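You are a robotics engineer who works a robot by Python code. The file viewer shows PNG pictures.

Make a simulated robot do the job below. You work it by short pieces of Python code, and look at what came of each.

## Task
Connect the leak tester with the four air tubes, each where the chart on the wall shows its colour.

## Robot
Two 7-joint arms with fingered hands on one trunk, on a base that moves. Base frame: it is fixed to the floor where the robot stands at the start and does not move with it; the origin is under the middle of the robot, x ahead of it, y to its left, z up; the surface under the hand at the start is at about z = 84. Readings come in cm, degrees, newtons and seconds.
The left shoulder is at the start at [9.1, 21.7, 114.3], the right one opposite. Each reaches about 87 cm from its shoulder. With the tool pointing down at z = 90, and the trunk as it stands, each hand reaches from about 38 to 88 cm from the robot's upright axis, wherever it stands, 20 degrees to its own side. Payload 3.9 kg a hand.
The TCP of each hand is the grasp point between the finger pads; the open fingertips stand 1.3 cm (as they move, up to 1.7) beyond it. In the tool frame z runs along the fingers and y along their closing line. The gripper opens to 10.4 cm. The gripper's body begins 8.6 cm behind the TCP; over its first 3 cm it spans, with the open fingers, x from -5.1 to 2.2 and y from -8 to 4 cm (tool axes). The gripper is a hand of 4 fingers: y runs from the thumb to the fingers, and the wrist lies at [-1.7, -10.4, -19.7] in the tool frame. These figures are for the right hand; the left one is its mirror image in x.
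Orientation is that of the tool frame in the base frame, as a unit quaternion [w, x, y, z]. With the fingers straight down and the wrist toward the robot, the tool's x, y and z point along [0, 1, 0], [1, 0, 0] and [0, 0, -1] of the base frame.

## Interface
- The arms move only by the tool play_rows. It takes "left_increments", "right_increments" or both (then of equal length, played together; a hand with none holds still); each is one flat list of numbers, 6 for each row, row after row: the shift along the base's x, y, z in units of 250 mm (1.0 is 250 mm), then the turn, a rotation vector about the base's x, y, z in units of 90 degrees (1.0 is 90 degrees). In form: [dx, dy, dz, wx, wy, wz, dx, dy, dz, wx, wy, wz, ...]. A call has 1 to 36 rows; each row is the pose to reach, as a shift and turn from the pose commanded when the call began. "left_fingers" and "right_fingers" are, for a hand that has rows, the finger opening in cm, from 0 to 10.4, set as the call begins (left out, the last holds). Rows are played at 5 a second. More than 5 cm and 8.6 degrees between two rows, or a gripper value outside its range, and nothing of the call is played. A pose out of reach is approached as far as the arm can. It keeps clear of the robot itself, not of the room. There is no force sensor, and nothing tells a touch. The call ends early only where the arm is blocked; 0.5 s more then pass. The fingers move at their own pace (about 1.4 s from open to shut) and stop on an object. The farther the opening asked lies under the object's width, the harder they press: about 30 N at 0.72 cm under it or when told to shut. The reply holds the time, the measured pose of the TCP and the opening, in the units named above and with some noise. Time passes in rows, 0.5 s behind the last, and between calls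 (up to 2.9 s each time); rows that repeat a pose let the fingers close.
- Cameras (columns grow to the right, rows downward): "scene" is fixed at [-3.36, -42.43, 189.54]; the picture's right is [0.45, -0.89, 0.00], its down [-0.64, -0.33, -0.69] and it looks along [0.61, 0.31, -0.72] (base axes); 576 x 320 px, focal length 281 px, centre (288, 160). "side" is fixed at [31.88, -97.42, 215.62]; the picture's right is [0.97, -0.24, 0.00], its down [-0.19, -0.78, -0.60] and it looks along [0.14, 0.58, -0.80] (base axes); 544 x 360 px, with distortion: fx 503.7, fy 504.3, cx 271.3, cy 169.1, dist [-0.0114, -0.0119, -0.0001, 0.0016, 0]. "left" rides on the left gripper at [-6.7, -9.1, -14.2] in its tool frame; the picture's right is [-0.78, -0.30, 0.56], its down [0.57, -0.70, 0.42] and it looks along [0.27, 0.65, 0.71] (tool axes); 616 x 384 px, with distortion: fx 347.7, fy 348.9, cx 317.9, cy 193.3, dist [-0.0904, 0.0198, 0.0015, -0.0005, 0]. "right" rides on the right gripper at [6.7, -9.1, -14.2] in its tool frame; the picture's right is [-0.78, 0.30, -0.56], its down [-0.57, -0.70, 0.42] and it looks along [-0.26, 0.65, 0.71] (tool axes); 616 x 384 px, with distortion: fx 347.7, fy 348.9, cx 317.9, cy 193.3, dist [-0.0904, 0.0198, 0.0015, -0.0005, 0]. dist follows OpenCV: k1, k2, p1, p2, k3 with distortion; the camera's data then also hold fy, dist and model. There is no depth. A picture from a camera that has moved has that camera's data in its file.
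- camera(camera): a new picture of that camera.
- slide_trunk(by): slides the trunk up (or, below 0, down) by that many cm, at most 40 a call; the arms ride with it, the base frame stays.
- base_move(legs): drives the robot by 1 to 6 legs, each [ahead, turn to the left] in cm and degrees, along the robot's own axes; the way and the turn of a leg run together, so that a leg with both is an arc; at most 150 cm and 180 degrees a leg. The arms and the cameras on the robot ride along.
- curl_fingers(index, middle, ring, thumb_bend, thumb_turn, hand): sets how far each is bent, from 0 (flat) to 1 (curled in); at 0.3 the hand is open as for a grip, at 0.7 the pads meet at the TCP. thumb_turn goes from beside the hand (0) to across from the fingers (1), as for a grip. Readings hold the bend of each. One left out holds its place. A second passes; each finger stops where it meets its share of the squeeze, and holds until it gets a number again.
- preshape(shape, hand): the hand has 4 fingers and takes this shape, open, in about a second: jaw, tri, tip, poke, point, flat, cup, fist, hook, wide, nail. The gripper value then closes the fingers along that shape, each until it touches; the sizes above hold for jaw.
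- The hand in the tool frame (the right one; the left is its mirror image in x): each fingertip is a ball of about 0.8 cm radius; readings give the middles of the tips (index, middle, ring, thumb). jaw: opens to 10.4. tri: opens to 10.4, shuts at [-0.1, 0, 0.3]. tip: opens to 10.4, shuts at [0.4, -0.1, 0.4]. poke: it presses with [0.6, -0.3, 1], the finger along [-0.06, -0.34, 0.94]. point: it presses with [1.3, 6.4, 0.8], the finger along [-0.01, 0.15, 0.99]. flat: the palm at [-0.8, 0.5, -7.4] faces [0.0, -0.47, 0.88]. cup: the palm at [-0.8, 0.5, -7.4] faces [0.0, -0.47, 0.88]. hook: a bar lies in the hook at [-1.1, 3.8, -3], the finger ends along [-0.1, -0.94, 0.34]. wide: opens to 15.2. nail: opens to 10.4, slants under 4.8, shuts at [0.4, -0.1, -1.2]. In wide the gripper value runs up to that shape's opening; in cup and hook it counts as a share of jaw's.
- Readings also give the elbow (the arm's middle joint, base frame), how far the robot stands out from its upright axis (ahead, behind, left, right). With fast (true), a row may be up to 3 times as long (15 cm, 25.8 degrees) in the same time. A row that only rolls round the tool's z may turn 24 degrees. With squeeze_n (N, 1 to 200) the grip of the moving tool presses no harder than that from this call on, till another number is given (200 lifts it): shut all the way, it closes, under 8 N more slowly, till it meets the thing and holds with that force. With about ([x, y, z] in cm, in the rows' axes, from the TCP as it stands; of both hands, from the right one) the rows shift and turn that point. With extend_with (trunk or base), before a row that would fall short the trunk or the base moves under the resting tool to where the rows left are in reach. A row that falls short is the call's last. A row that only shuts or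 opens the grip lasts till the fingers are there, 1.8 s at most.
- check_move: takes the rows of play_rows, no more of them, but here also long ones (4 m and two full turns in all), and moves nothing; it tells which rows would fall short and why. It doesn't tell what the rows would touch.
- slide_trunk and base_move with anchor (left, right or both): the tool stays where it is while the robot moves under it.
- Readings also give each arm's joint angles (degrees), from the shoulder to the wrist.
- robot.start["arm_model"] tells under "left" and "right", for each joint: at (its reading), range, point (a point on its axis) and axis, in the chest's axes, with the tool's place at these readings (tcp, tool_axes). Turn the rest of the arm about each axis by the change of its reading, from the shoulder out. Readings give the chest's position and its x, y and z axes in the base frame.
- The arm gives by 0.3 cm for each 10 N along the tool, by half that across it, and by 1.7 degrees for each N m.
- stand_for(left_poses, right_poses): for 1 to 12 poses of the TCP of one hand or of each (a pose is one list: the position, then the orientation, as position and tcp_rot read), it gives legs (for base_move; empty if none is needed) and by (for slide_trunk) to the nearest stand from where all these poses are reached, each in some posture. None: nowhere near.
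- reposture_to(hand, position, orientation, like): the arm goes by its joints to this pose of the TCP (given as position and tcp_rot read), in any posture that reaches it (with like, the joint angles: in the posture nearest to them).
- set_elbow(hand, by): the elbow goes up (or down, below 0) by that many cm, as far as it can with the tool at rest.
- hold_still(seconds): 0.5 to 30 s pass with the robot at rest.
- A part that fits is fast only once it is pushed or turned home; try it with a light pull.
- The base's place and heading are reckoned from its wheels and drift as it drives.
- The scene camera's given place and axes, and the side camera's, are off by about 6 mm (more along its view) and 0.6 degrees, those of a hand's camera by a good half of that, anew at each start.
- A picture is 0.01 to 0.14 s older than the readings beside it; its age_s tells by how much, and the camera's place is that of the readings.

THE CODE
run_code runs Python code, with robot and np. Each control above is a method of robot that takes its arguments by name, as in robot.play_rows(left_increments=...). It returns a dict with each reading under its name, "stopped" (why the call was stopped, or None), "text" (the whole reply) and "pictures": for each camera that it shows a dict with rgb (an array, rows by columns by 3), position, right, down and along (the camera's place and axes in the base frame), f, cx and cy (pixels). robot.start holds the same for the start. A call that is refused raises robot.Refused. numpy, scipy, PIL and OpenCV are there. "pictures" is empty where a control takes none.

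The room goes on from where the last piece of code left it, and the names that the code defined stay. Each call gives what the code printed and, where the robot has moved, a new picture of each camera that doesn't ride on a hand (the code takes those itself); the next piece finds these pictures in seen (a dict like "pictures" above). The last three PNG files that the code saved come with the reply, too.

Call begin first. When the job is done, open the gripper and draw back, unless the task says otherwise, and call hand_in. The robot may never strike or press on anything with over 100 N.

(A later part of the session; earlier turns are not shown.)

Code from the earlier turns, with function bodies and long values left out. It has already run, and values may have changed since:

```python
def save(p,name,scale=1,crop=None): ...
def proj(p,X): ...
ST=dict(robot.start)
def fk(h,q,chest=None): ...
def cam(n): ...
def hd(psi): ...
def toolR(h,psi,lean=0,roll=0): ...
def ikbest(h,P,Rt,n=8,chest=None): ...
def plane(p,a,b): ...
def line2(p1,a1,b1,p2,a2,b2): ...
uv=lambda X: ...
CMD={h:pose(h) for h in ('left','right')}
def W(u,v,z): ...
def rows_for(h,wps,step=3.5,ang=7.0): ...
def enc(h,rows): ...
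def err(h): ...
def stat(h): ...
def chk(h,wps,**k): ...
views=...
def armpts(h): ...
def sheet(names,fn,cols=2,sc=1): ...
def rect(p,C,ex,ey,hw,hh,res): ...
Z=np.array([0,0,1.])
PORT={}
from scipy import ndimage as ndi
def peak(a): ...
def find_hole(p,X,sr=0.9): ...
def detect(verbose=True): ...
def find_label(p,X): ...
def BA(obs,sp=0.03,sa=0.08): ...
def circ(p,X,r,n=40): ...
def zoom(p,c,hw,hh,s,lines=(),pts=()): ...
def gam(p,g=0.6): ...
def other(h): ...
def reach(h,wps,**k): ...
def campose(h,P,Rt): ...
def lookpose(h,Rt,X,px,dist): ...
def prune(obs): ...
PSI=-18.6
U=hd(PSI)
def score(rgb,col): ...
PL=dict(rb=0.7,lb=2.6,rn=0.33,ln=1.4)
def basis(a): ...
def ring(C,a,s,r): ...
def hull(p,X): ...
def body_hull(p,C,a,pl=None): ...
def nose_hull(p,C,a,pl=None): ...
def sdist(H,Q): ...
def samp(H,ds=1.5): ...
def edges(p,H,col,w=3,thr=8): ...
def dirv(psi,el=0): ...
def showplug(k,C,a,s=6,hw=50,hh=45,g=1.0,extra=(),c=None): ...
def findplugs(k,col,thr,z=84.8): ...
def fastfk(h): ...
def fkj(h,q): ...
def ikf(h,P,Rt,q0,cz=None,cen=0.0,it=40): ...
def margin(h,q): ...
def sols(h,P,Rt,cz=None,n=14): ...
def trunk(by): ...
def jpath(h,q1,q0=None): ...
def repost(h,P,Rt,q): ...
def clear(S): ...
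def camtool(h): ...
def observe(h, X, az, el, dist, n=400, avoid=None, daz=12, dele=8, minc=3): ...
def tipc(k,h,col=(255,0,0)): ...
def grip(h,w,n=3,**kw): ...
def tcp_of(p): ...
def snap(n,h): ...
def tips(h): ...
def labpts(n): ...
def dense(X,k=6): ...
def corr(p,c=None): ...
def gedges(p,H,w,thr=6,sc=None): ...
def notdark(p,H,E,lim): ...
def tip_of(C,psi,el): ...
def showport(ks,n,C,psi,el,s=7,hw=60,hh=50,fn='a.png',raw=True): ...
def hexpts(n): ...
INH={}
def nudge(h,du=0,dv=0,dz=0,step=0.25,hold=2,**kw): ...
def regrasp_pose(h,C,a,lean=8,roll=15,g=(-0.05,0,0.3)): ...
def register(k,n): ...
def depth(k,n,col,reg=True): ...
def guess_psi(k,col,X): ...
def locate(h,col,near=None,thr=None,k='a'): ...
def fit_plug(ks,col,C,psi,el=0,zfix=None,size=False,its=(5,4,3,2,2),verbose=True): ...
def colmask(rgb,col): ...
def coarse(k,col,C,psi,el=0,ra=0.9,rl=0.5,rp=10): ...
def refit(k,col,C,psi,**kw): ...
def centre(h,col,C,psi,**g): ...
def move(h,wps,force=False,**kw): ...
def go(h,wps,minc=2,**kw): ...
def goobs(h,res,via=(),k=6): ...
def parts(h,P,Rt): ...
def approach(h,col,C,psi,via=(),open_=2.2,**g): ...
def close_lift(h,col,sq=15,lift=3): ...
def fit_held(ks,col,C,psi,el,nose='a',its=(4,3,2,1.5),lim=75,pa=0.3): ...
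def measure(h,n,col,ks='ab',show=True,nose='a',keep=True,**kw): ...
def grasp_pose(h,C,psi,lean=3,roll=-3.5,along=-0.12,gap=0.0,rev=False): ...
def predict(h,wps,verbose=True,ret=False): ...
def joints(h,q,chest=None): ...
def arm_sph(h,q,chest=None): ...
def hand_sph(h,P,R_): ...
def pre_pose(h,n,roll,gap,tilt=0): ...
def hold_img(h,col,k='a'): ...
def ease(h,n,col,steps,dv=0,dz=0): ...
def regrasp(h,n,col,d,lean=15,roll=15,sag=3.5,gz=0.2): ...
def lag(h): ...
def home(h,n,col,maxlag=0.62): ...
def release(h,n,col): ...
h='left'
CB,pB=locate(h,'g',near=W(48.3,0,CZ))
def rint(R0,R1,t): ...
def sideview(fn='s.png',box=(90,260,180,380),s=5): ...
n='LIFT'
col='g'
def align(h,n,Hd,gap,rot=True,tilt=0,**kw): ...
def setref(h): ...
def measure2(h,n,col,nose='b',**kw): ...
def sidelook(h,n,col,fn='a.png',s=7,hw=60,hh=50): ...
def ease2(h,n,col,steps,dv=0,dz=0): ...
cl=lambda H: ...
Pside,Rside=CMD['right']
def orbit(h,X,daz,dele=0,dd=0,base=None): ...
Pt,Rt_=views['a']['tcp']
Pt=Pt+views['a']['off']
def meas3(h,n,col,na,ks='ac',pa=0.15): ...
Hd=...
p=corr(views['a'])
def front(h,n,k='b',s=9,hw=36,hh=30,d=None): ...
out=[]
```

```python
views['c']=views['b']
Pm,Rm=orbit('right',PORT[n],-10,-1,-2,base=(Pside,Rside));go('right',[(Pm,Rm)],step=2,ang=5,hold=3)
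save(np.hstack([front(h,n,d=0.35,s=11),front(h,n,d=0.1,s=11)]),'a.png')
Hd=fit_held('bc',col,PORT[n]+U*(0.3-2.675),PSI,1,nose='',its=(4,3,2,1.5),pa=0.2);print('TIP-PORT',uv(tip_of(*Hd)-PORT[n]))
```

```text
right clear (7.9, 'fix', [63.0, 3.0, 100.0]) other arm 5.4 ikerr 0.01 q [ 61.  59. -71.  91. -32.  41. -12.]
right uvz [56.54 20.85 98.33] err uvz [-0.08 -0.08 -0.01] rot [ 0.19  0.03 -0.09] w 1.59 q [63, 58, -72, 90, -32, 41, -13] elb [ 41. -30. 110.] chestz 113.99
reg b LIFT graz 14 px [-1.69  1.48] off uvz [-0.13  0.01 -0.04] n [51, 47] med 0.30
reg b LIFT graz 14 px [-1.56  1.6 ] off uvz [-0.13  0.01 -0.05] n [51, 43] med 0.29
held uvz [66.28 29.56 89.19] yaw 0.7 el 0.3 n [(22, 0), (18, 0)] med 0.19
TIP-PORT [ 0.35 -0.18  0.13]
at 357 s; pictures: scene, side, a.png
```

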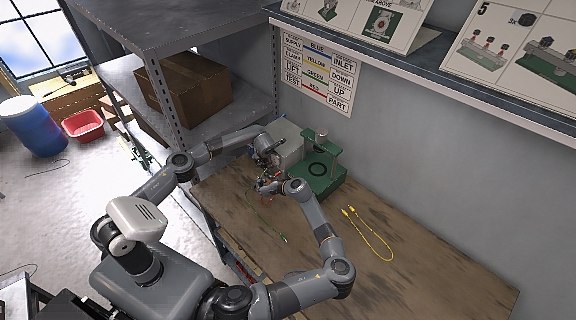

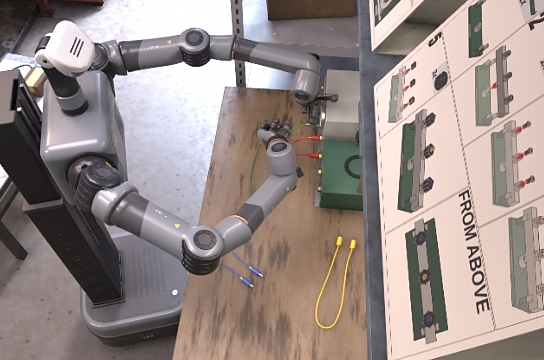

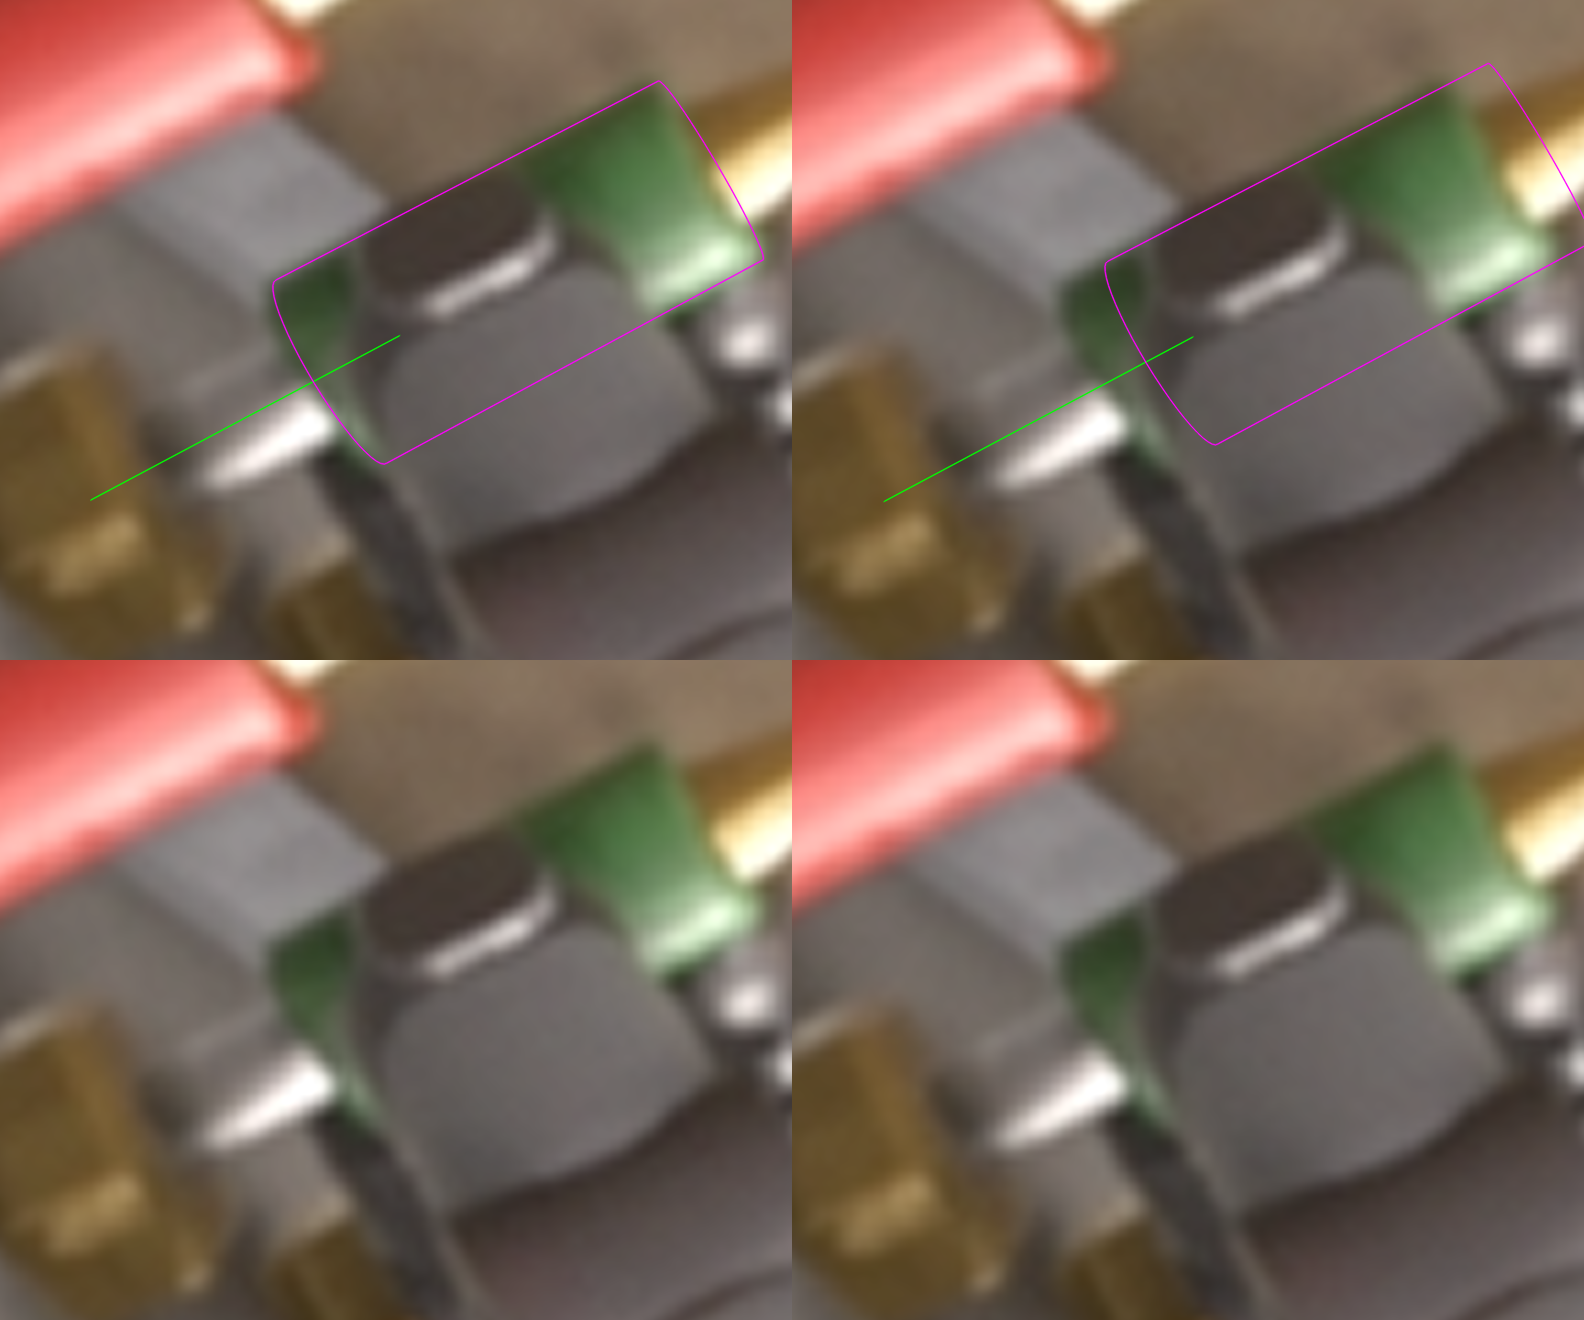

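```python
def depth2(k,n,col,lo=0.0,hi=1.7):
    p=corr(views[k]);S=ndi.gaussian_filter(score(p['rgb'],col),0.6);ds=np.arange(lo,hi,0.02);sc=[]
    for d in ds:
        C=PORT[n]+U*(d-PL['ln']-PL['lb']/2);H=body_hull(p,C,U);Q,N=samp(H,0.7)
        ax=proj(p,C+U)-proj(p,C);ax/=np.linalg.norm(ax)
        f=lambda X:ndi.map_coordinates(S,[X[:,1],X[:,0]],order=1)
        g=f(Q-N*0.9)-f(Q+N*0.9);sc.append([np.mean(g[N@ax>0.6]),np.mean(g[N@ax<-0.6])])
    sc=np.array(sc);i=sc.argmax(0);j=sc.sum(1).argmax();print('DEPTH front %.2f (%.0f) rear %.2f (%.0f) both %.2f'%(ds[i[0]],sc[i[0],0],ds[i[1]],sc[i[1],1],ds[j]));return ds[j]
depth2('b',n,col,0,0.9)
out=[]
for dd in (0.5,0.6):
    nudge(h,0.18,0,-0.03,step=0.1,hold=2);out.append(front(h,n,d=dd));depth2('b',n,col,0,0.9);print(ST[h+'_fingertips'],lag(h))
save(np.hstack(out),'a.png')
```

```text
DEPTH front 0.42 (8) rear 0.42 (22) both 0.42
left uvz [66.72 29.97 89.78] err uvz [-0.2   0.05  0.11] rot [0.25 0.1  0.33] w 0.77 q [90, 24, -87, 33, -100, 82, -80] elb [ 30.  33. 117.] chestz 113.99
reg b LIFT graz 14 px [-1.71  1.84] off uvz [-0.14  0.01 -0.06] n [48, 41] med 0.39
DEPTH front 0.48 (8) rear 0.48 (22) both 0.48
[[-0.84, 1.16, 0.38], [1.07, 1.1, 0.34], [3.06, -0.41, -6.33], [0.0, -1.3, 0.32]] -0.1839857119067964
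left uvz [66.95 29.96 89.8 ] err uvz [-0.15  0.05  0.16] rot [ 0.16 -0.03  0.35] w 0.77 q [90, 23, -87, 32, -100, 82, -81] elb [ 30.  32. 116.] chestz 113.99
reg b LIFT graz 14 px [-2.03  1.18] off uvz [-0.14  0.02 -0.02] n [51, 52] med 0.26
DEPTH front 0.76 (10) rear 0.76 (21) both 0.76
[[-0.84, 1.16, 0.38], [1.07, 1.1, 0.34], [3.06, -0.41, -6.33], [0.0, -1.3, 0.32]] -0.1736031400869166
at 359 s; pictures: scene, side, a.png
```

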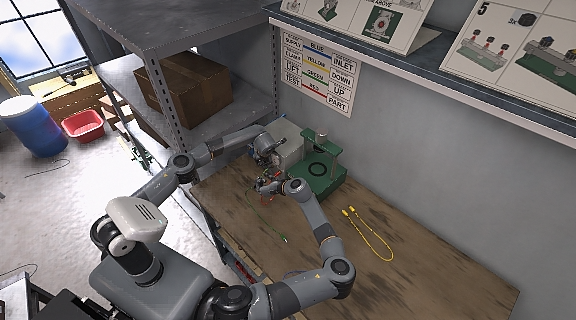

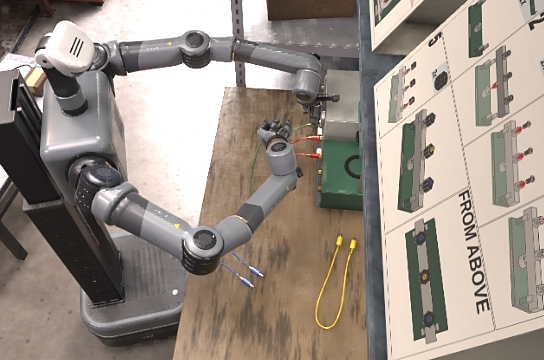

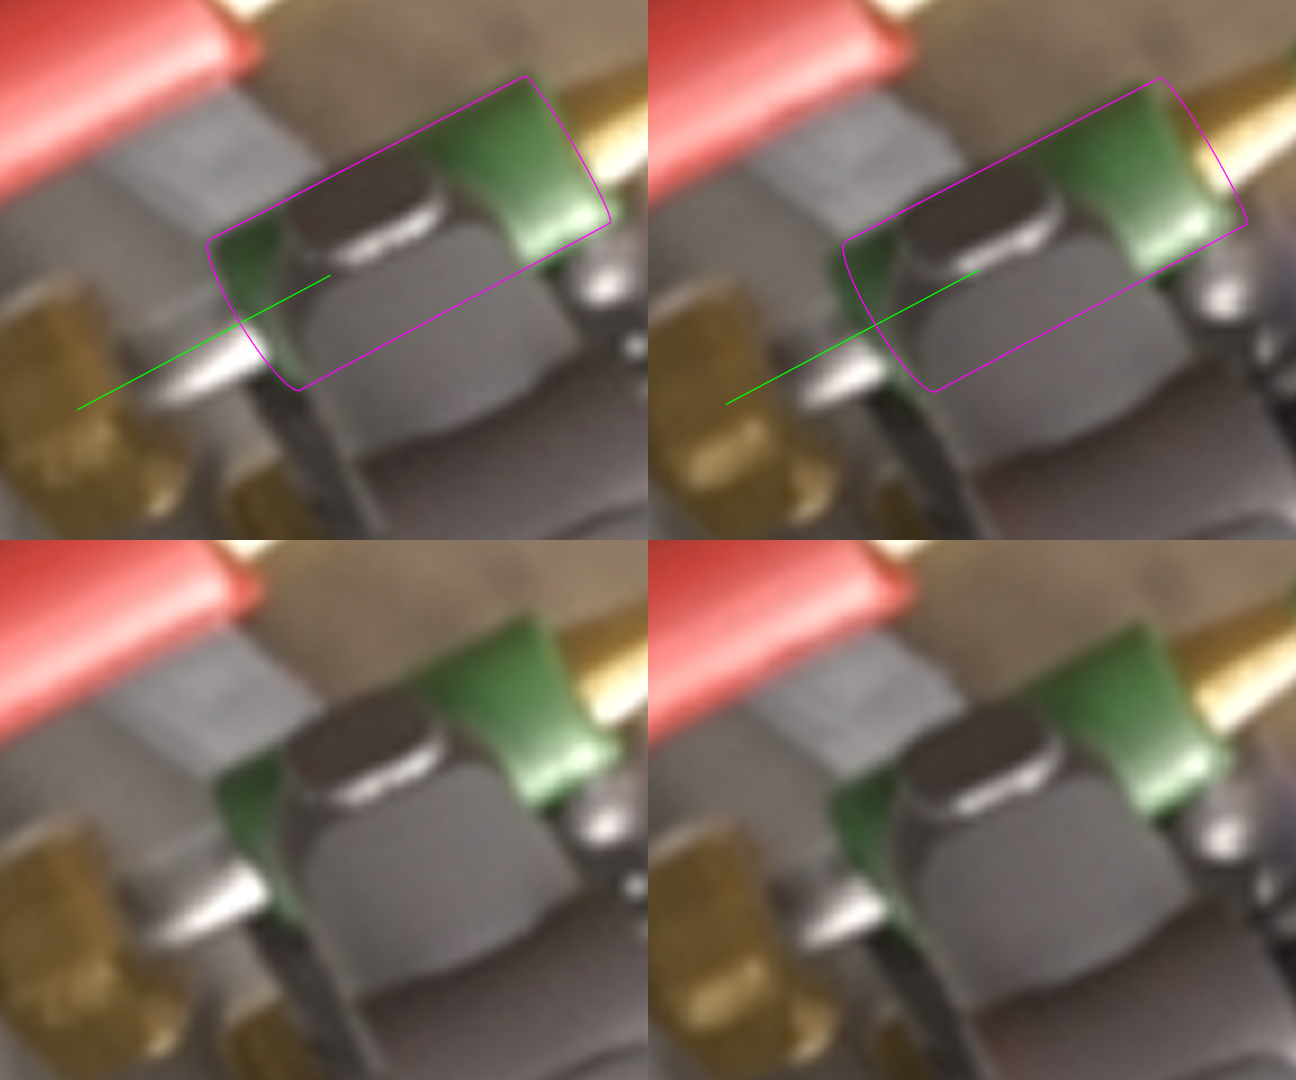

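```python
def regrasp2(h,n,col,d,lean=15,roll=15,sag=3.0,gz=0.2,off=(0,0,0)):
    a=dirv(PSI,sag);C=PORT[n]+U*d-a*(PL['lb']/2+PL['ln'])
    P,Rt=regrasp_pose(h,C-W(*off),a,lean=lean,roll=roll,g=(0.0,0,gz));parts(h,P+U*(1.5-d),Rt)
    c,mo,e=predict(h,[(P,Rt)]);assert c>0 and mo>=2
    nudge(h,-0.1,quiet=True);grip(h,2.3,3)
    go(h,[(P,Rt)],step=0.4,ang=2.5,hold=2,minc=0)
    INH[h]=(Rt.T@(C-W(*off)-P),Rt.T@a)
    v=front(h,n,d=d,hw=45,hh=30,s=8);depth2('b',n,col);save(v,'a.png');save(hold_img(h,col),'h.png')
regrasp2(h,n,col,0.74)
```

```text
q [  90.   29.  -89.   47. -104.   74.  -62.] e 0.00 arm (3.6, 'gauge', [61.0, 26.0, 105.0]) upper hand (1.6, 'gauge', [65.0, 27.0, 98.0])
left clear (1.0, 'tester', [67.0, 35.0, 91.0]) other arm 2.5 ikerr 0.0 q [  90.   31.  -89.   50. -104.   74.  -60.]
left uvz [66.87 29.98 89.75] err uvz [-0.13  0.07  0.11] rot [ 0.28 -0.03  0.24] w 2.51 q [90, 23, -87, 32, -100, 81, -80] elb [ 29.  32. 116.] chestz 113.99
[[-0.89, 1.85, 0.35], [1.1, 1.88, 0.29], [3.01, -0.82, -5.37], [-0.02, -2.02, 0.21]] [0.61, 0.62, 0.95, 0.6, 1.0]
left clear (1.1, 'tester', [67.0, 35.0, 91.0]) other arm 2.5 ikerr 0.0 q [  90.   31.  -89.   50. -104.   74.  -60.]
left uvz [66.44 29.94 89.14] err uvz [-0.18  0.11  0.02] rot [0.08 0.17 0.2 ] w 2.51 q [89, 33, -89, 52, -104, 74, -59] elb [ 28.  37. 117.] chestz 113.99
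reg b LIFT graz 14 px [-2.17  1.23] off uvz [-0.15  0.03 -0.02] n [55, 56] med 0.34
DEPTH front 0.74 (12) rear 0.76 (20) both 0.74
at 363 s; pictures: scene, side, a.png, h.png
```

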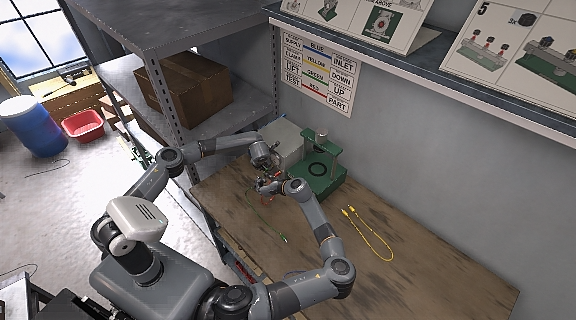

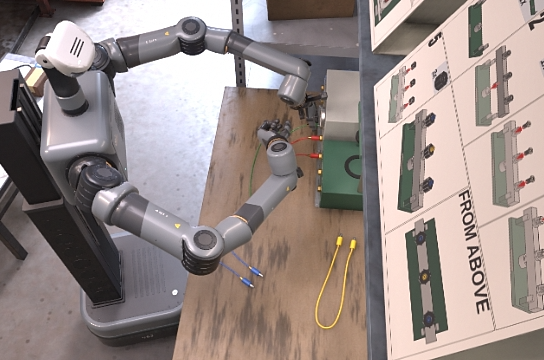

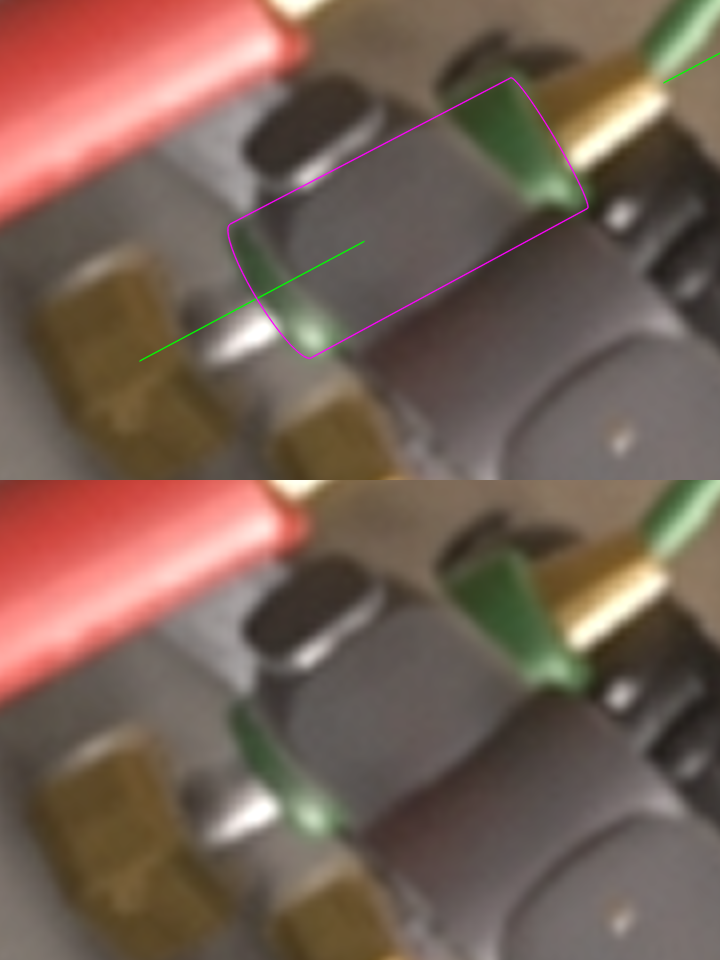

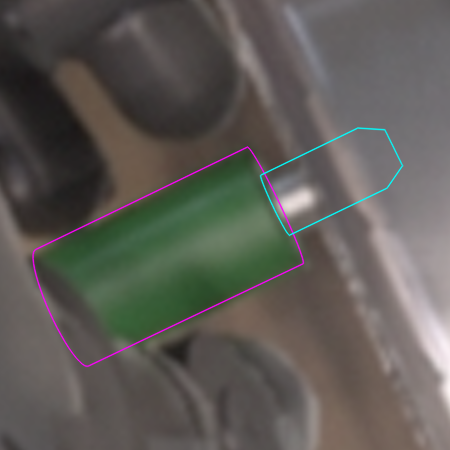

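```python
def depth(k,n,col,reg=True):
    if reg: register(k,n)
    return depth2(k,n,col,0.0,1.8)
d=home(h,n,col)
```

```text
left uvz [66.46 29.91 89.17] err uvz [-0.16  0.09  0.05] rot [0.1  0.16 0.09] w 0.87 q [89, 33, -89, 52, -104, 74, -59] elb [ 28.  37. 117.] chestz 113.99
[[-0.85, 1.08, 0.43], [1.12, 0.92, 0.35], [3.04, -0.55, -6.29], [0.01, -1.36, 0.28]] [0.68, 0.69, 1.0, 0.64, 1.0]
reg b LIFT graz 14 px [-1.83  1.51] off uvz [-0.14  0.01 -0.04] n [48, 50] med 0.31
DEPTH front 0.76 (14) rear 0.78 (20) both 0.76
push 0.35 lag 0.12 depth 0.76 0.88
reg b LIFT graz 14 px [-3.11  0.28] off uvz [-0.17  0.06  0.06] n [52, 47] med 0.30
DEPTH front 0.86 (12) rear 0.90 (21) both 0.88
push 0.70 lag 0.44 depth 0.88 0.87
reg b LIFT graz 14 px [-3.37  0.5 ] off uvz [-0.19  0.07  0.06] n [48, 51] med 0.40
DEPTH front 1.22 (12) rear 1.26 (20) both 1.26
push 1.05 lag 0.46 depth 1.26 0.87
reg b LIFT graz 14 px [-2.92  0.33] off uvz [-0.16  0.06  0.06] n [49, 46] med 0.30
DEPTH front 1.42 (13) rear 1.46 (22) both 1.44
push 1.25 lag 0.50 depth 1.44 0.86
reg b LIFT graz 14 px [-2.21 -0.12] off uvz [-0.11  0.05  0.07] n [48, 45] med 0.33
DEPTH front 1.44 (15) rear 1.44 (21) both 1.44
PULL lag 0.13 depth 1.44
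at 371 s; pictures: scene, side, a.png
```

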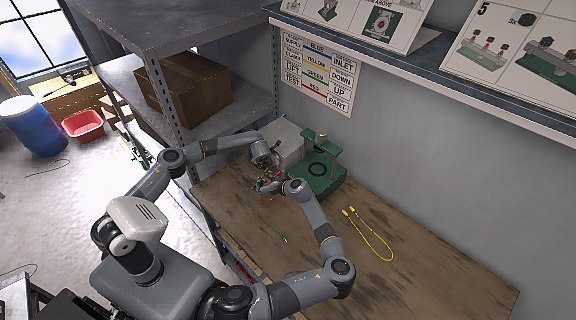

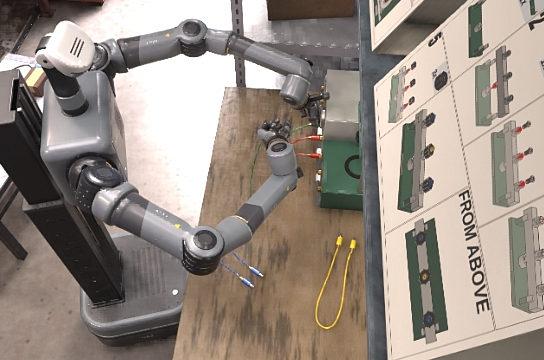

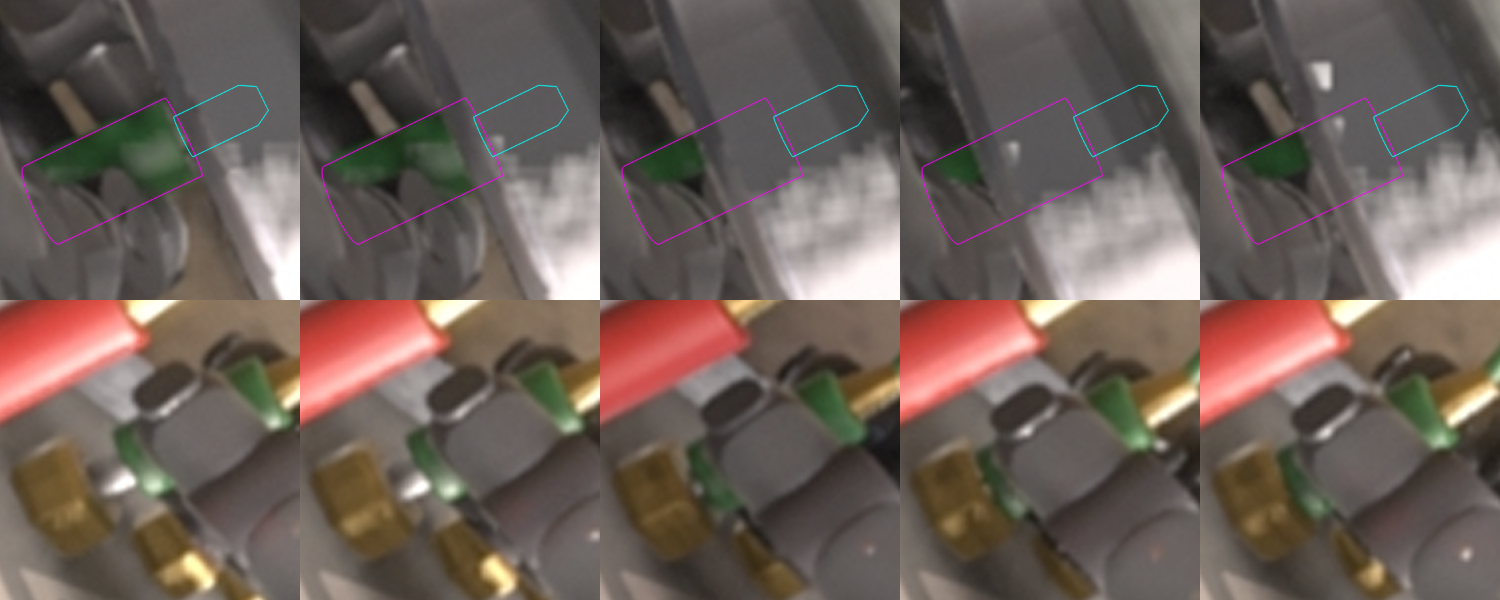

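```python
def confirm(h,n,col,push=0.7,pull=0.4):
    l0=lag(h)
    nudge(h,push,step=0.15,quiet=True);snap('b',other(h));d1=depth('b',n,col);print('push lag %.2f'%(l0-lag(h)))
    nudge(h,-push-pull,step=0.2,quiet=True);snap('b',other(h));d2=depth('b',n,col);print('pull lag %.2f'%(lag(h)-l0))
    nudge(h,pull,step=0.2,quiet=True);return d1,d2
print(confirm(h,n,col))
grip(h,2.4,3)
wp=[(CMD[h][0]+W(-0.8,0.8,3.5),CMD[h][1]),(CMD[h][0]+W(-2,4,6),CMD[h][1])];go(h,wp,minc=0.3,step=1)
save(front(h,n,d=1.42,hw=45,hh=30,s=8),'a.png');depth2('b',n,col,0,1.8)
```

```text
reg b LIFT graz 14 px [-1.42  0.68] off uvz [-0.09  0.02 -0.  ] n [51, 47] med 0.27
DEPTH front 1.42 (14) rear 1.46 (20) both 1.44
push lag 0.58
reg b LIFT graz 14 px [-1.31  0.14] off uvz [-0.07  0.03  0.03] n [51, 51] med 0.36
DEPTH front 1.40 (14) rear 1.40 (19) both 1.40
pull lag 0.34
(np.float64(1.44), np.float64(1.4000000000000001))
left uvz [67.09 29.88 89.32] err uvz [-0.18  0.06  0.2 ] rot [0.21 0.18 0.11] w 2.56 q [90, 32, -89, 50, -104, 74, -61] elb [ 28.  37. 117.] chestz 113.89
[[-0.85, 2.05, 0.34], [1.07, 1.89, 0.3], [2.97, -0.7, -5.39], [-0.06, -2.13, 0.18]] [0.61, 0.62, 0.95, 0.6, 1.0]
left clear (1.1, 'gauge', [66.0, 31.0, 93.0]) other arm 4.0 ikerr 0.0 q [  93.   40.  -87.   56. -102.   77.  -64.]
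left uvz [65.28 33.86 95.19] err uvz [0.   0.03 0.07] rot [0.3  0.31 0.11] w 2.55 q [93, 42, -87, 58, -102, 78, -63] elb [ 26.  40. 120.] chestz 113.89
reg b LIFT graz 14 px [0.27 0.15] off uvz [ 0.01 -0.01 -0.02] n [46, 61] med 0.41
DEPTH front 1.42 (35) rear 1.44 (23) both 1.42
at 379 s; pictures: scene, side, a.png
```

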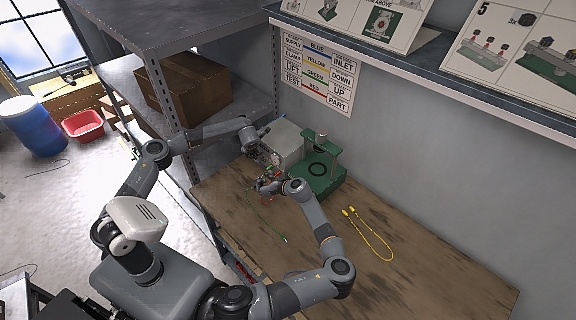

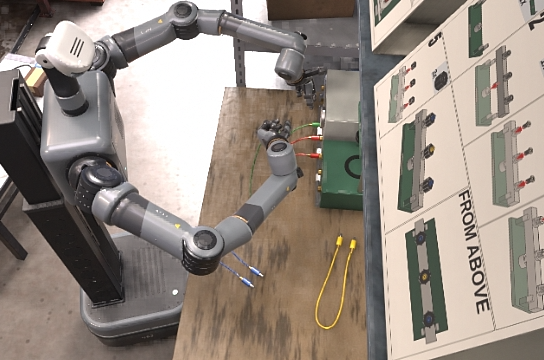

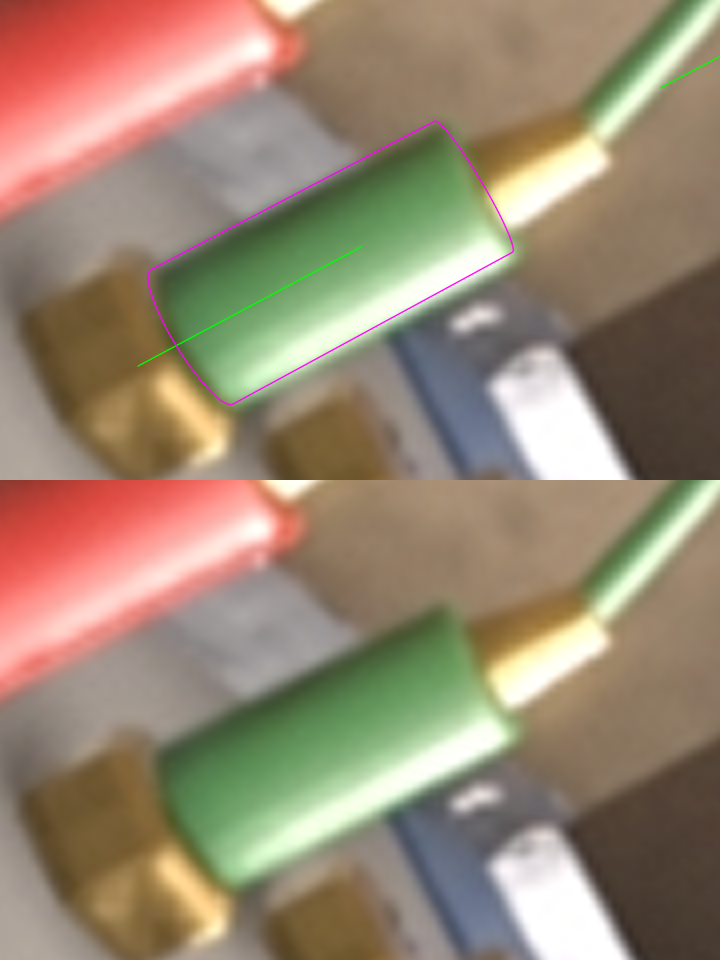

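```python
for hh in ('right','left'):
    for rev in (False,True):
        Pg,Rg=grasp_pose(hh,CB,pB,lean=2,roll=-3,gap=-0.1,rev=rev)
        print(hh,'rev',rev,'pick',sols(hh,Pg,Rg),sols(hh,Pg,Rg,cz=120),clear(hand_sph(hh,Pg,Rg)[4:]))
    for nn in ('UP','DOWN'):
      for roll in (0,15):
        Rt=toolR(hh,PSI,4,roll);Pq=PORT[nn]+W(-1.6,0,0.6);print(hh,nn,roll,sols(hh,Pq,Rt),clear(hand_sph(hh,Pq,Rt)[4:]))
sideview()
```

```text
right rev False pick {'F': (28, [78, 59, -95, 81, -49, 87, 55], 6.3), 'N': (24, [70, 60, -73, 99, 125, -91, -101], 9.8)} {'F': (31, [71, 54, -95, 76, -52, 84, 52], 6.7), 'N': (28, [66, 56, -77, 95, 121, -87, -105], 9.8)} (6.0, 'table', [46.0, 3.0, 92.0])
right rev True pick {'N': (16, [-3, 2, -31, 128, -32, -97, 46], 7.3), 'F': (16, [95, 67, -104, 128, -130, 77, -61], 10.9)} {'N': (20, [-4, 17, -37, 124, -24, -92, 63], 8.8), 'F': (21, [89, 60, -108, 123, -138, 75, -55], 10.9)} (6.0, 'table', [51.0, -4.0, 92.0])
right UP 0 {'N': (12, [102, 30, -114, 69, 104, -95, 160], 7.3), 'F': (16, [98, 29, -110, 45, -84, 99, -41], 3.9)} (3.1, 'fix', [67.0, 1.0, 97.0])
right UP 15 {'N': (9, [99, 44, -105, 81, 100, -87, 163], 8.9), 'F': (26, [95, 42, -103, 58, -82, 89, -38], 3.8)} (2.3, 'fix', [67.0, -0.0, 96.0])
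right DOWN 0 {'N': (15, [98, 16, -110, 49, 103, -100, 156], 2.9), 'F': (11, [94, 13, -104, 21, -90, 104, -48], 2.9)} (2.2, 'tester', [73.0, 20.0, 104.0])
right DOWN 15 {'N': (10, [99, 31, -105, 68, 103, -88, 162], 6.5), 'F': (23, [95, 29, -102, 44, -81, 92, -40], 3.8)} (2.3, 'fix', [67.0, 6.0, 96.0])
left rev False pick {'N': (33, [51, 19, -72, 111, 19, -81, 68], 9.1), 'F': (41, [103, 25, -99, 99, -123, 51, -93], 10.9)} {'N': (39, [41, 16, -72, 104, 9, -75, 63], 10.9), 'F': (32, [96, 21, -101, 95, -132, 50, -89], 10.9)} (6.0, 'table', [51.0, 3.0, 92.0])
left rev True pick {} {} (6.0, 'table', [45.0, -3.0, 92.0])
left UP 0 {} (3.1, 'fix', [67.0, 7.0, 97.0])
left UP 15 {} (2.3, 'fix', [67.0, 9.0, 96.0])
left DOWN 0 {} (3.1, 'fix', [67.0, 14.0, 97.0])
left DOWN 15 {} (2.3, 'fix', [67.0, 15.0, 96.0])
at 379 s; pictures: s.png
```

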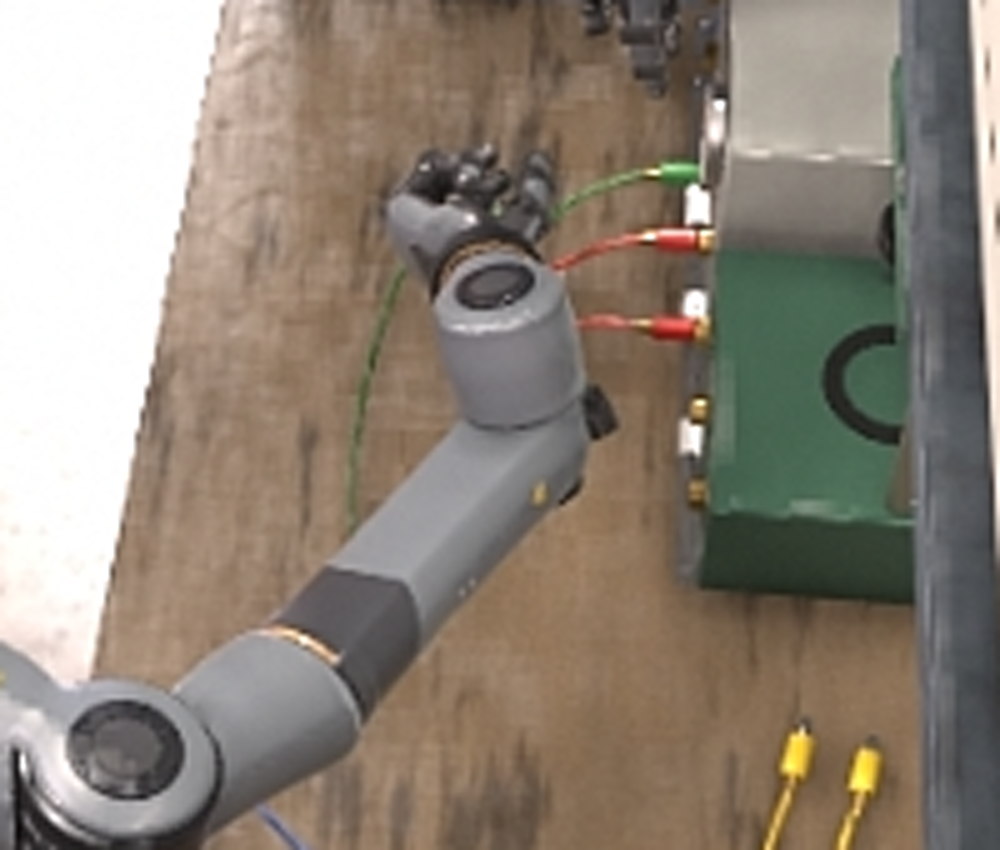

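```python
Pg,Rg=grasp_pose('right',CB,pB,lean=2,roll=-3,gap=-0.1)
aB=hd(pB)
go('right',[(W(53,12,100),rint(CMD['right'][1],Rg,0.4)),(Pg+Z*7-aB*3.5,Rg)],fingers=2.2,hold=2)
go('left',[(W(60,34,100),CMD['left'][1]),(W(54,32,102),toolR('left',PSI-25,10,15))])
h='right'
CB,pB=locate(h,'g',near=CB);save(showplug('a',CB,hd(pB),6,60,60,0.7),'g.png');save(views['a']['rgb'],'a.png')
```

```text
right clear (7.0, 'table', [49.0, 3.0, 93.0]) other arm 10.5 ikerr 0.0 q [  91.   57. -103.   81.  -39.   89.   57.]
right uvz [48.95  3.36 92.31] err uvz [ 0.21  0.07 -0.03] rot [0.   0.26 0.17] w 2.19 q [92, 54, -105, 79, -37, 89, 56] elb [ 43. -24. 121.] chestz 114.02
left clear (3.4, 'rack', [32.0, 42.0, 124.0]) other arm 14.6 ikerr 0.0 q [ 97.  62. -84.  86. -95.  82. -84.]
left uvz [ 53.81  32.11 102.12] err uvz [-0.19  0.11  0.12] rot [ 0.19 -0.37 -0.03] w 2.55 q [98, 65, -85, 88, -95, 81, -84] elb [ 17.  47. 125.] chestz 113.98
a g [220.19 267.57] 821 [48.39  0.02 84.88]
g uvz [48.38  0.   84.88] psi -117.6 el -0.0 n [62] med 0.36
at 384 s; pictures: scene, side, g.png, a.png
```

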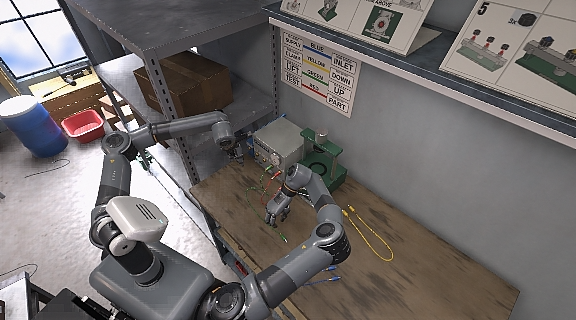

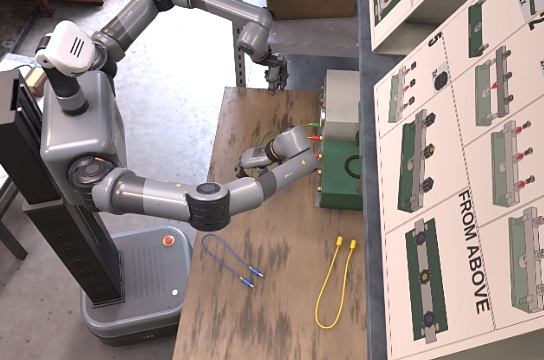

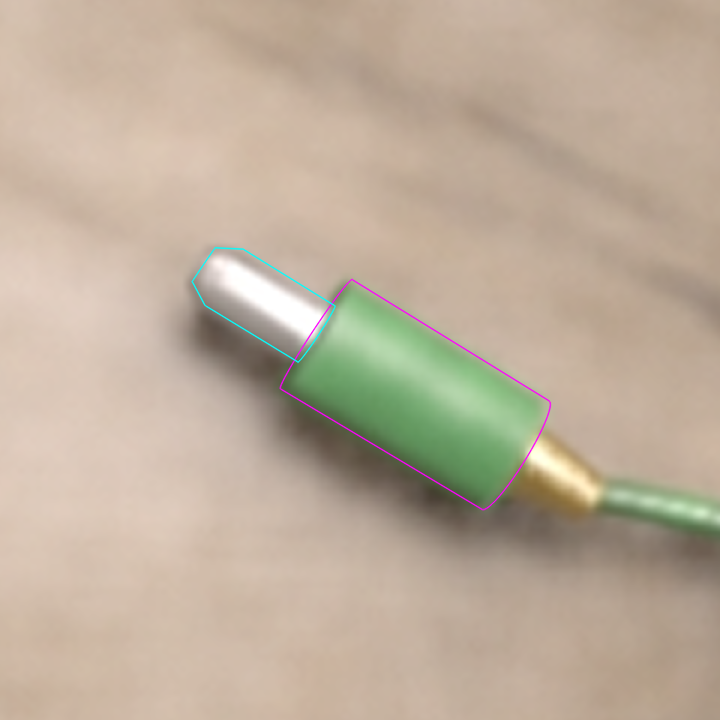

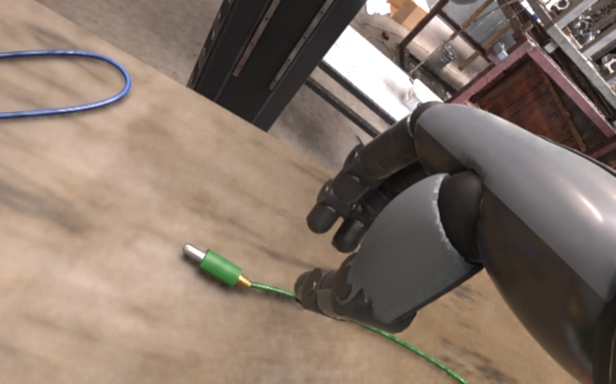

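```python
CB,pB=approach(h,'g',CB,pB,lean=2,roll=-3,gap=-0.1,along=-0.06)
```

```text
right clear (3.2, 'table', [49.0, 3.0, 89.0]) other arm 18.3 ikerr 0.0 q [  88.   55. -107.   80.  -39.   85.   54.]
right uvz [48.74  2.58 87.44] err uvz [ 0.02 -0.14 -0.1 ] rot [0.01 0.1  0.1 ] w 2.19 q [88, 53, -106, 78, -39, 86, 54] elb [ 43. -24. 118.] chestz 113.98
g uvz [48.4  -0.01 84.88] psi -117.1 el -0.0 n [74] med 0.14
right uvz [48.18  0.07 85.31] err uvz [-0.03  0.05 -0.03] rot [ 0.27  0.04 -0.03] w 2.22 q [86, 56, -106, 81, -42, 84, 52] elb [ 43. -26. 118.] chestz 114.06
in tool (array([ 0.12, -0.05,  0.61]), array([1.  , 0.  , 0.03])) tips z [85.25 85.18 85.18] [[0.81, 1.9, 0.37], [-1.05, 1.83, 0.37], [-3.0, -0.72, -5.38], [-0.02, -1.86, 0.21]]
at 388 s; pictures: scene, side, g.png
```

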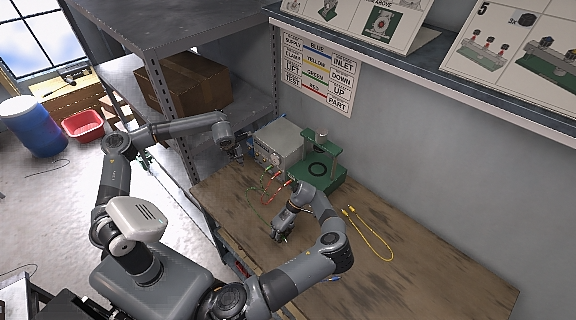

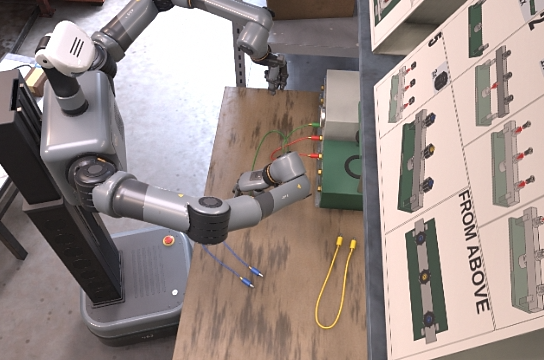

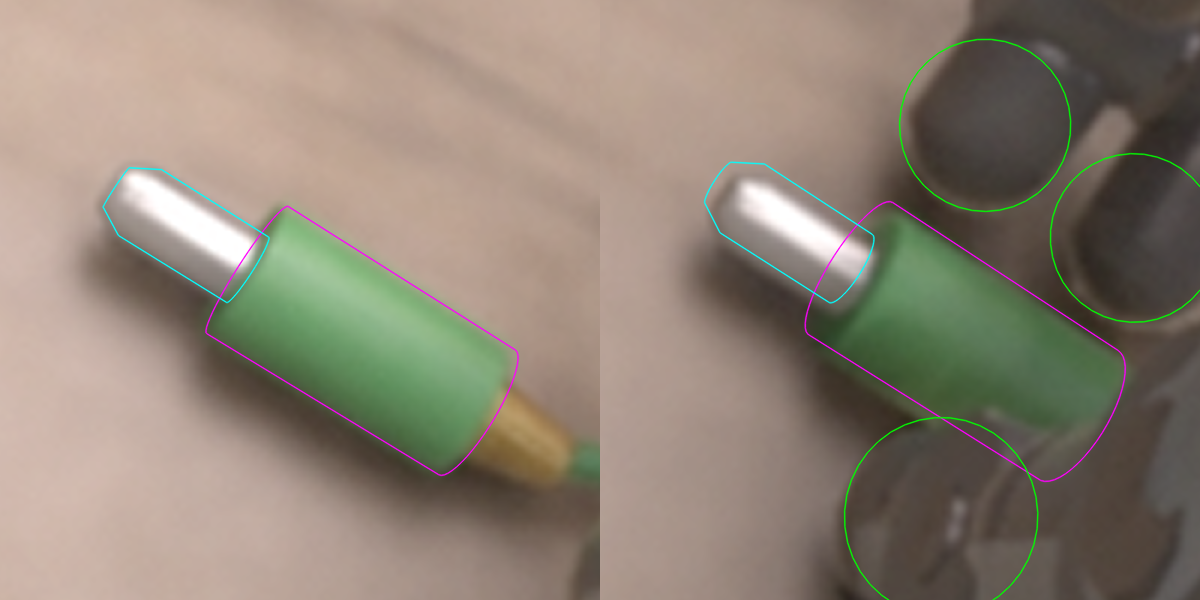

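```python
nudge(h,0,0,-0.12);close_lift(h,'g',sq=10,lift=2.5)
```

```text
right uvz [48.2   0.1  85.34] err uvz [-0.02  0.08  0.12] rot [ 0.05 -0.22  0.04] w 2.15 q [86, 56, -106, 81, -42, 84, 52] elb [ 43. -26. 118.] chestz 114.06
right uvz [48.35 -0.05 85.4 ] err uvz [ 0.14 -0.07  0.18] rot [ 0.12 -0.13  0.04] w 0.52 q [86, 56, -106, 81, -42, 84, 52] elb [ 43. -26. 118.] chestz 114.06
[[0.8, 1.12, 0.39], [-1.08, 1.06, 0.45], [-3.06, -0.47, -6.37], [0.05, -1.41, 0.32]] [0.68, 0.68, 1.0, 0.68, 1.0]
right uvz [48.22 -0.06 85.62] err uvz [ 0.01 -0.09 -0.1 ] rot [0.09 0.19 0.13] w 0.51 q [86, 57, -106, 81, -42, 84, 52] elb [ 43. -26. 118.] chestz 114.06
[[0.8, 1.12, 0.39], [-1.06, 0.79, 0.42], [-3.06, -0.44, -6.43], [0.1, -1.41, 0.28]]
right uvz [48.2   0.07 87.75] err uvz [-0.02  0.04  0.03] rot [0.09 0.19 0.13] w 0.61 q [88, 58, -106, 82, -41, 86, 53] elb [ 43. -26. 119.] chestz 114.06
[[0.8, 1.12, 0.39], [-1.06, 0.79, 0.42], [-3.06, -0.44, -6.43], [-0.02, -1.38, 0.36]]
at 395 s; pictures: scene, side, h.png
```

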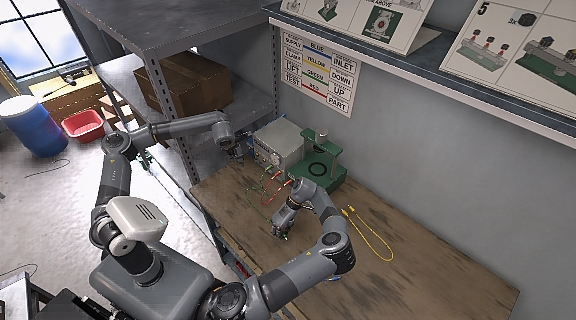

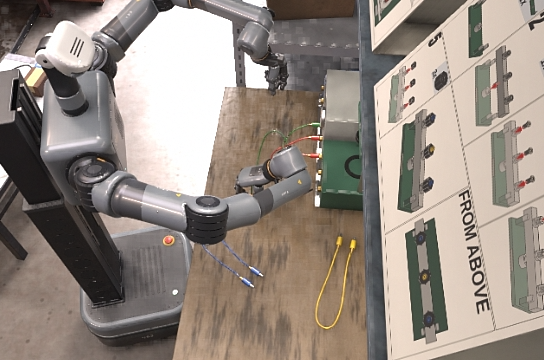

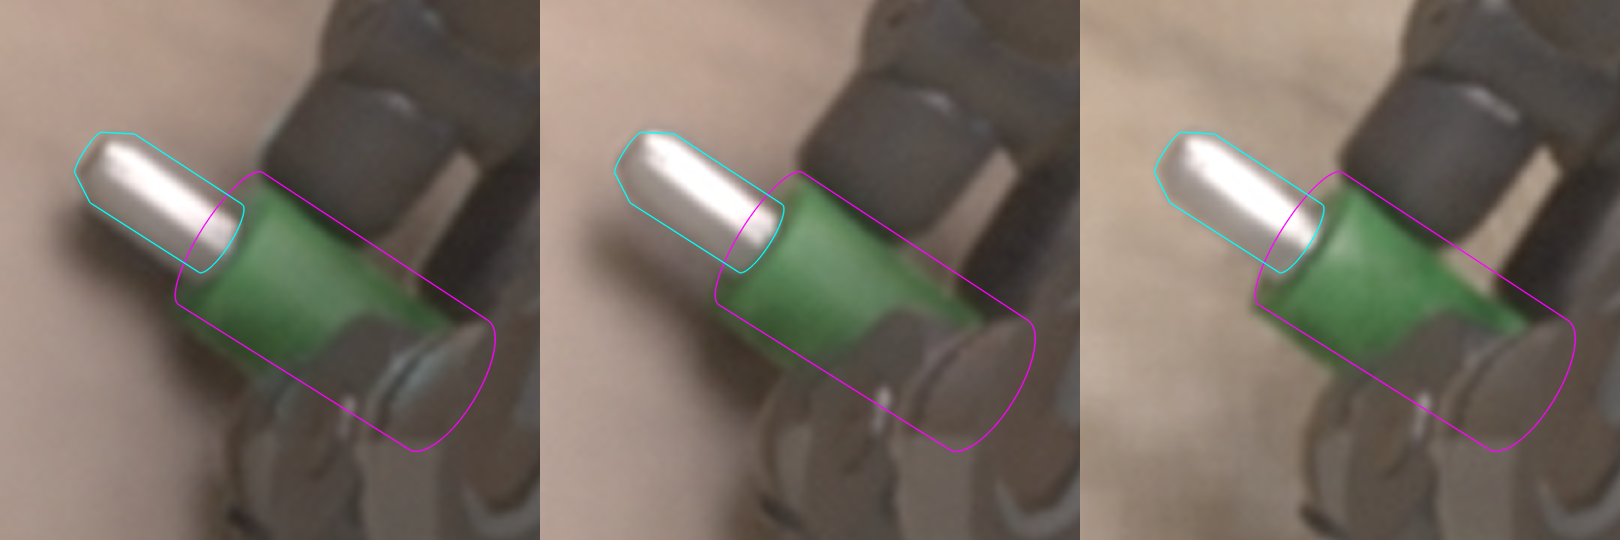

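```python
def refit_inhand(h,col,z=0.65):
    snap('a',h);views['a']['off']=np.zeros(3);Pt,R_=views['a']['tcp'];c,a=INH[h];c=c.copy();c[2]=z;a=R_@a
    C,ps,_=fit_plug(['a'],col,Pt+R_@c,np.degrees(np.arctan2(a[1],a[0])),zfix=(Pt+R_@c)[2],its=(4,3,2))
    ih=(R_.T@(C-Pt),R_.T@hd(ps));print(ih);return ih
ih=refit_inhand(h,'g');
if np.linalg.norm(ih[0]-INH[h][0])<0.5 and ih[1]@INH[h][1]>0.98: INH[h]=ih
n='UP';Pp,Rp=pre_pose(h,n,12,2.9,3);parts(h,Pp+U*3.5,Rp)
R0=CMD[h][1]
wp=[(W(49,2,89.5),rint(R0,Rp,0.1)),(W(53,5,90.5),rint(R0,Rp,0.55)),(W(58,5,90.2),rint(R0,Rp,0.95)),(Pp,Rp)]
go(h,wp,step=1.0,ang=4,hold=2)
save(hold_img(h,'g'),'h.png');save(views['a']['rgb'],'a.png');print(ST['right_fingertips']);sideview()
```

```text
g uvz [48.57 -0.09 87.1 ] psi -123.2 el 0.0 n [44] med 0.11
(array([ 0.05, -0.24,  0.64]), array([0.99, 0.11, 0.04]))
q [  99.   43. -108.   63.  -84.   86.  -39.] e 0.01 arm (5.6, 'bridge', [68.0, 5.0, 113.0]) upper hand (2.6, 'fix', [66.0, -1.0, 96.0])
right clear (3.3, 'table', [49.0, 1.0, 89.0]) other arm 8.6 ikerr 0.0 q [ 100.   46. -107.   73.  -85.   87.  -33.]
right uvz [62.86  3.86 89.4 ] err uvz [-0.1  -0.1  -0.11] rot [ 0.16  0.03 -0.06] w 0.6 q [100, 44, -107, 72, -84, 86, -33] elb [ 43. -18. 123.] chestz 114.32
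[[0.8, 1.12, 0.39], [-1.06, 0.79, 0.42], [-3.06, -0.44, -6.43], [-0.02, -1.38, 0.36]]
at 401 s; pictures: scene, side, h.png, a.png, s.png
```

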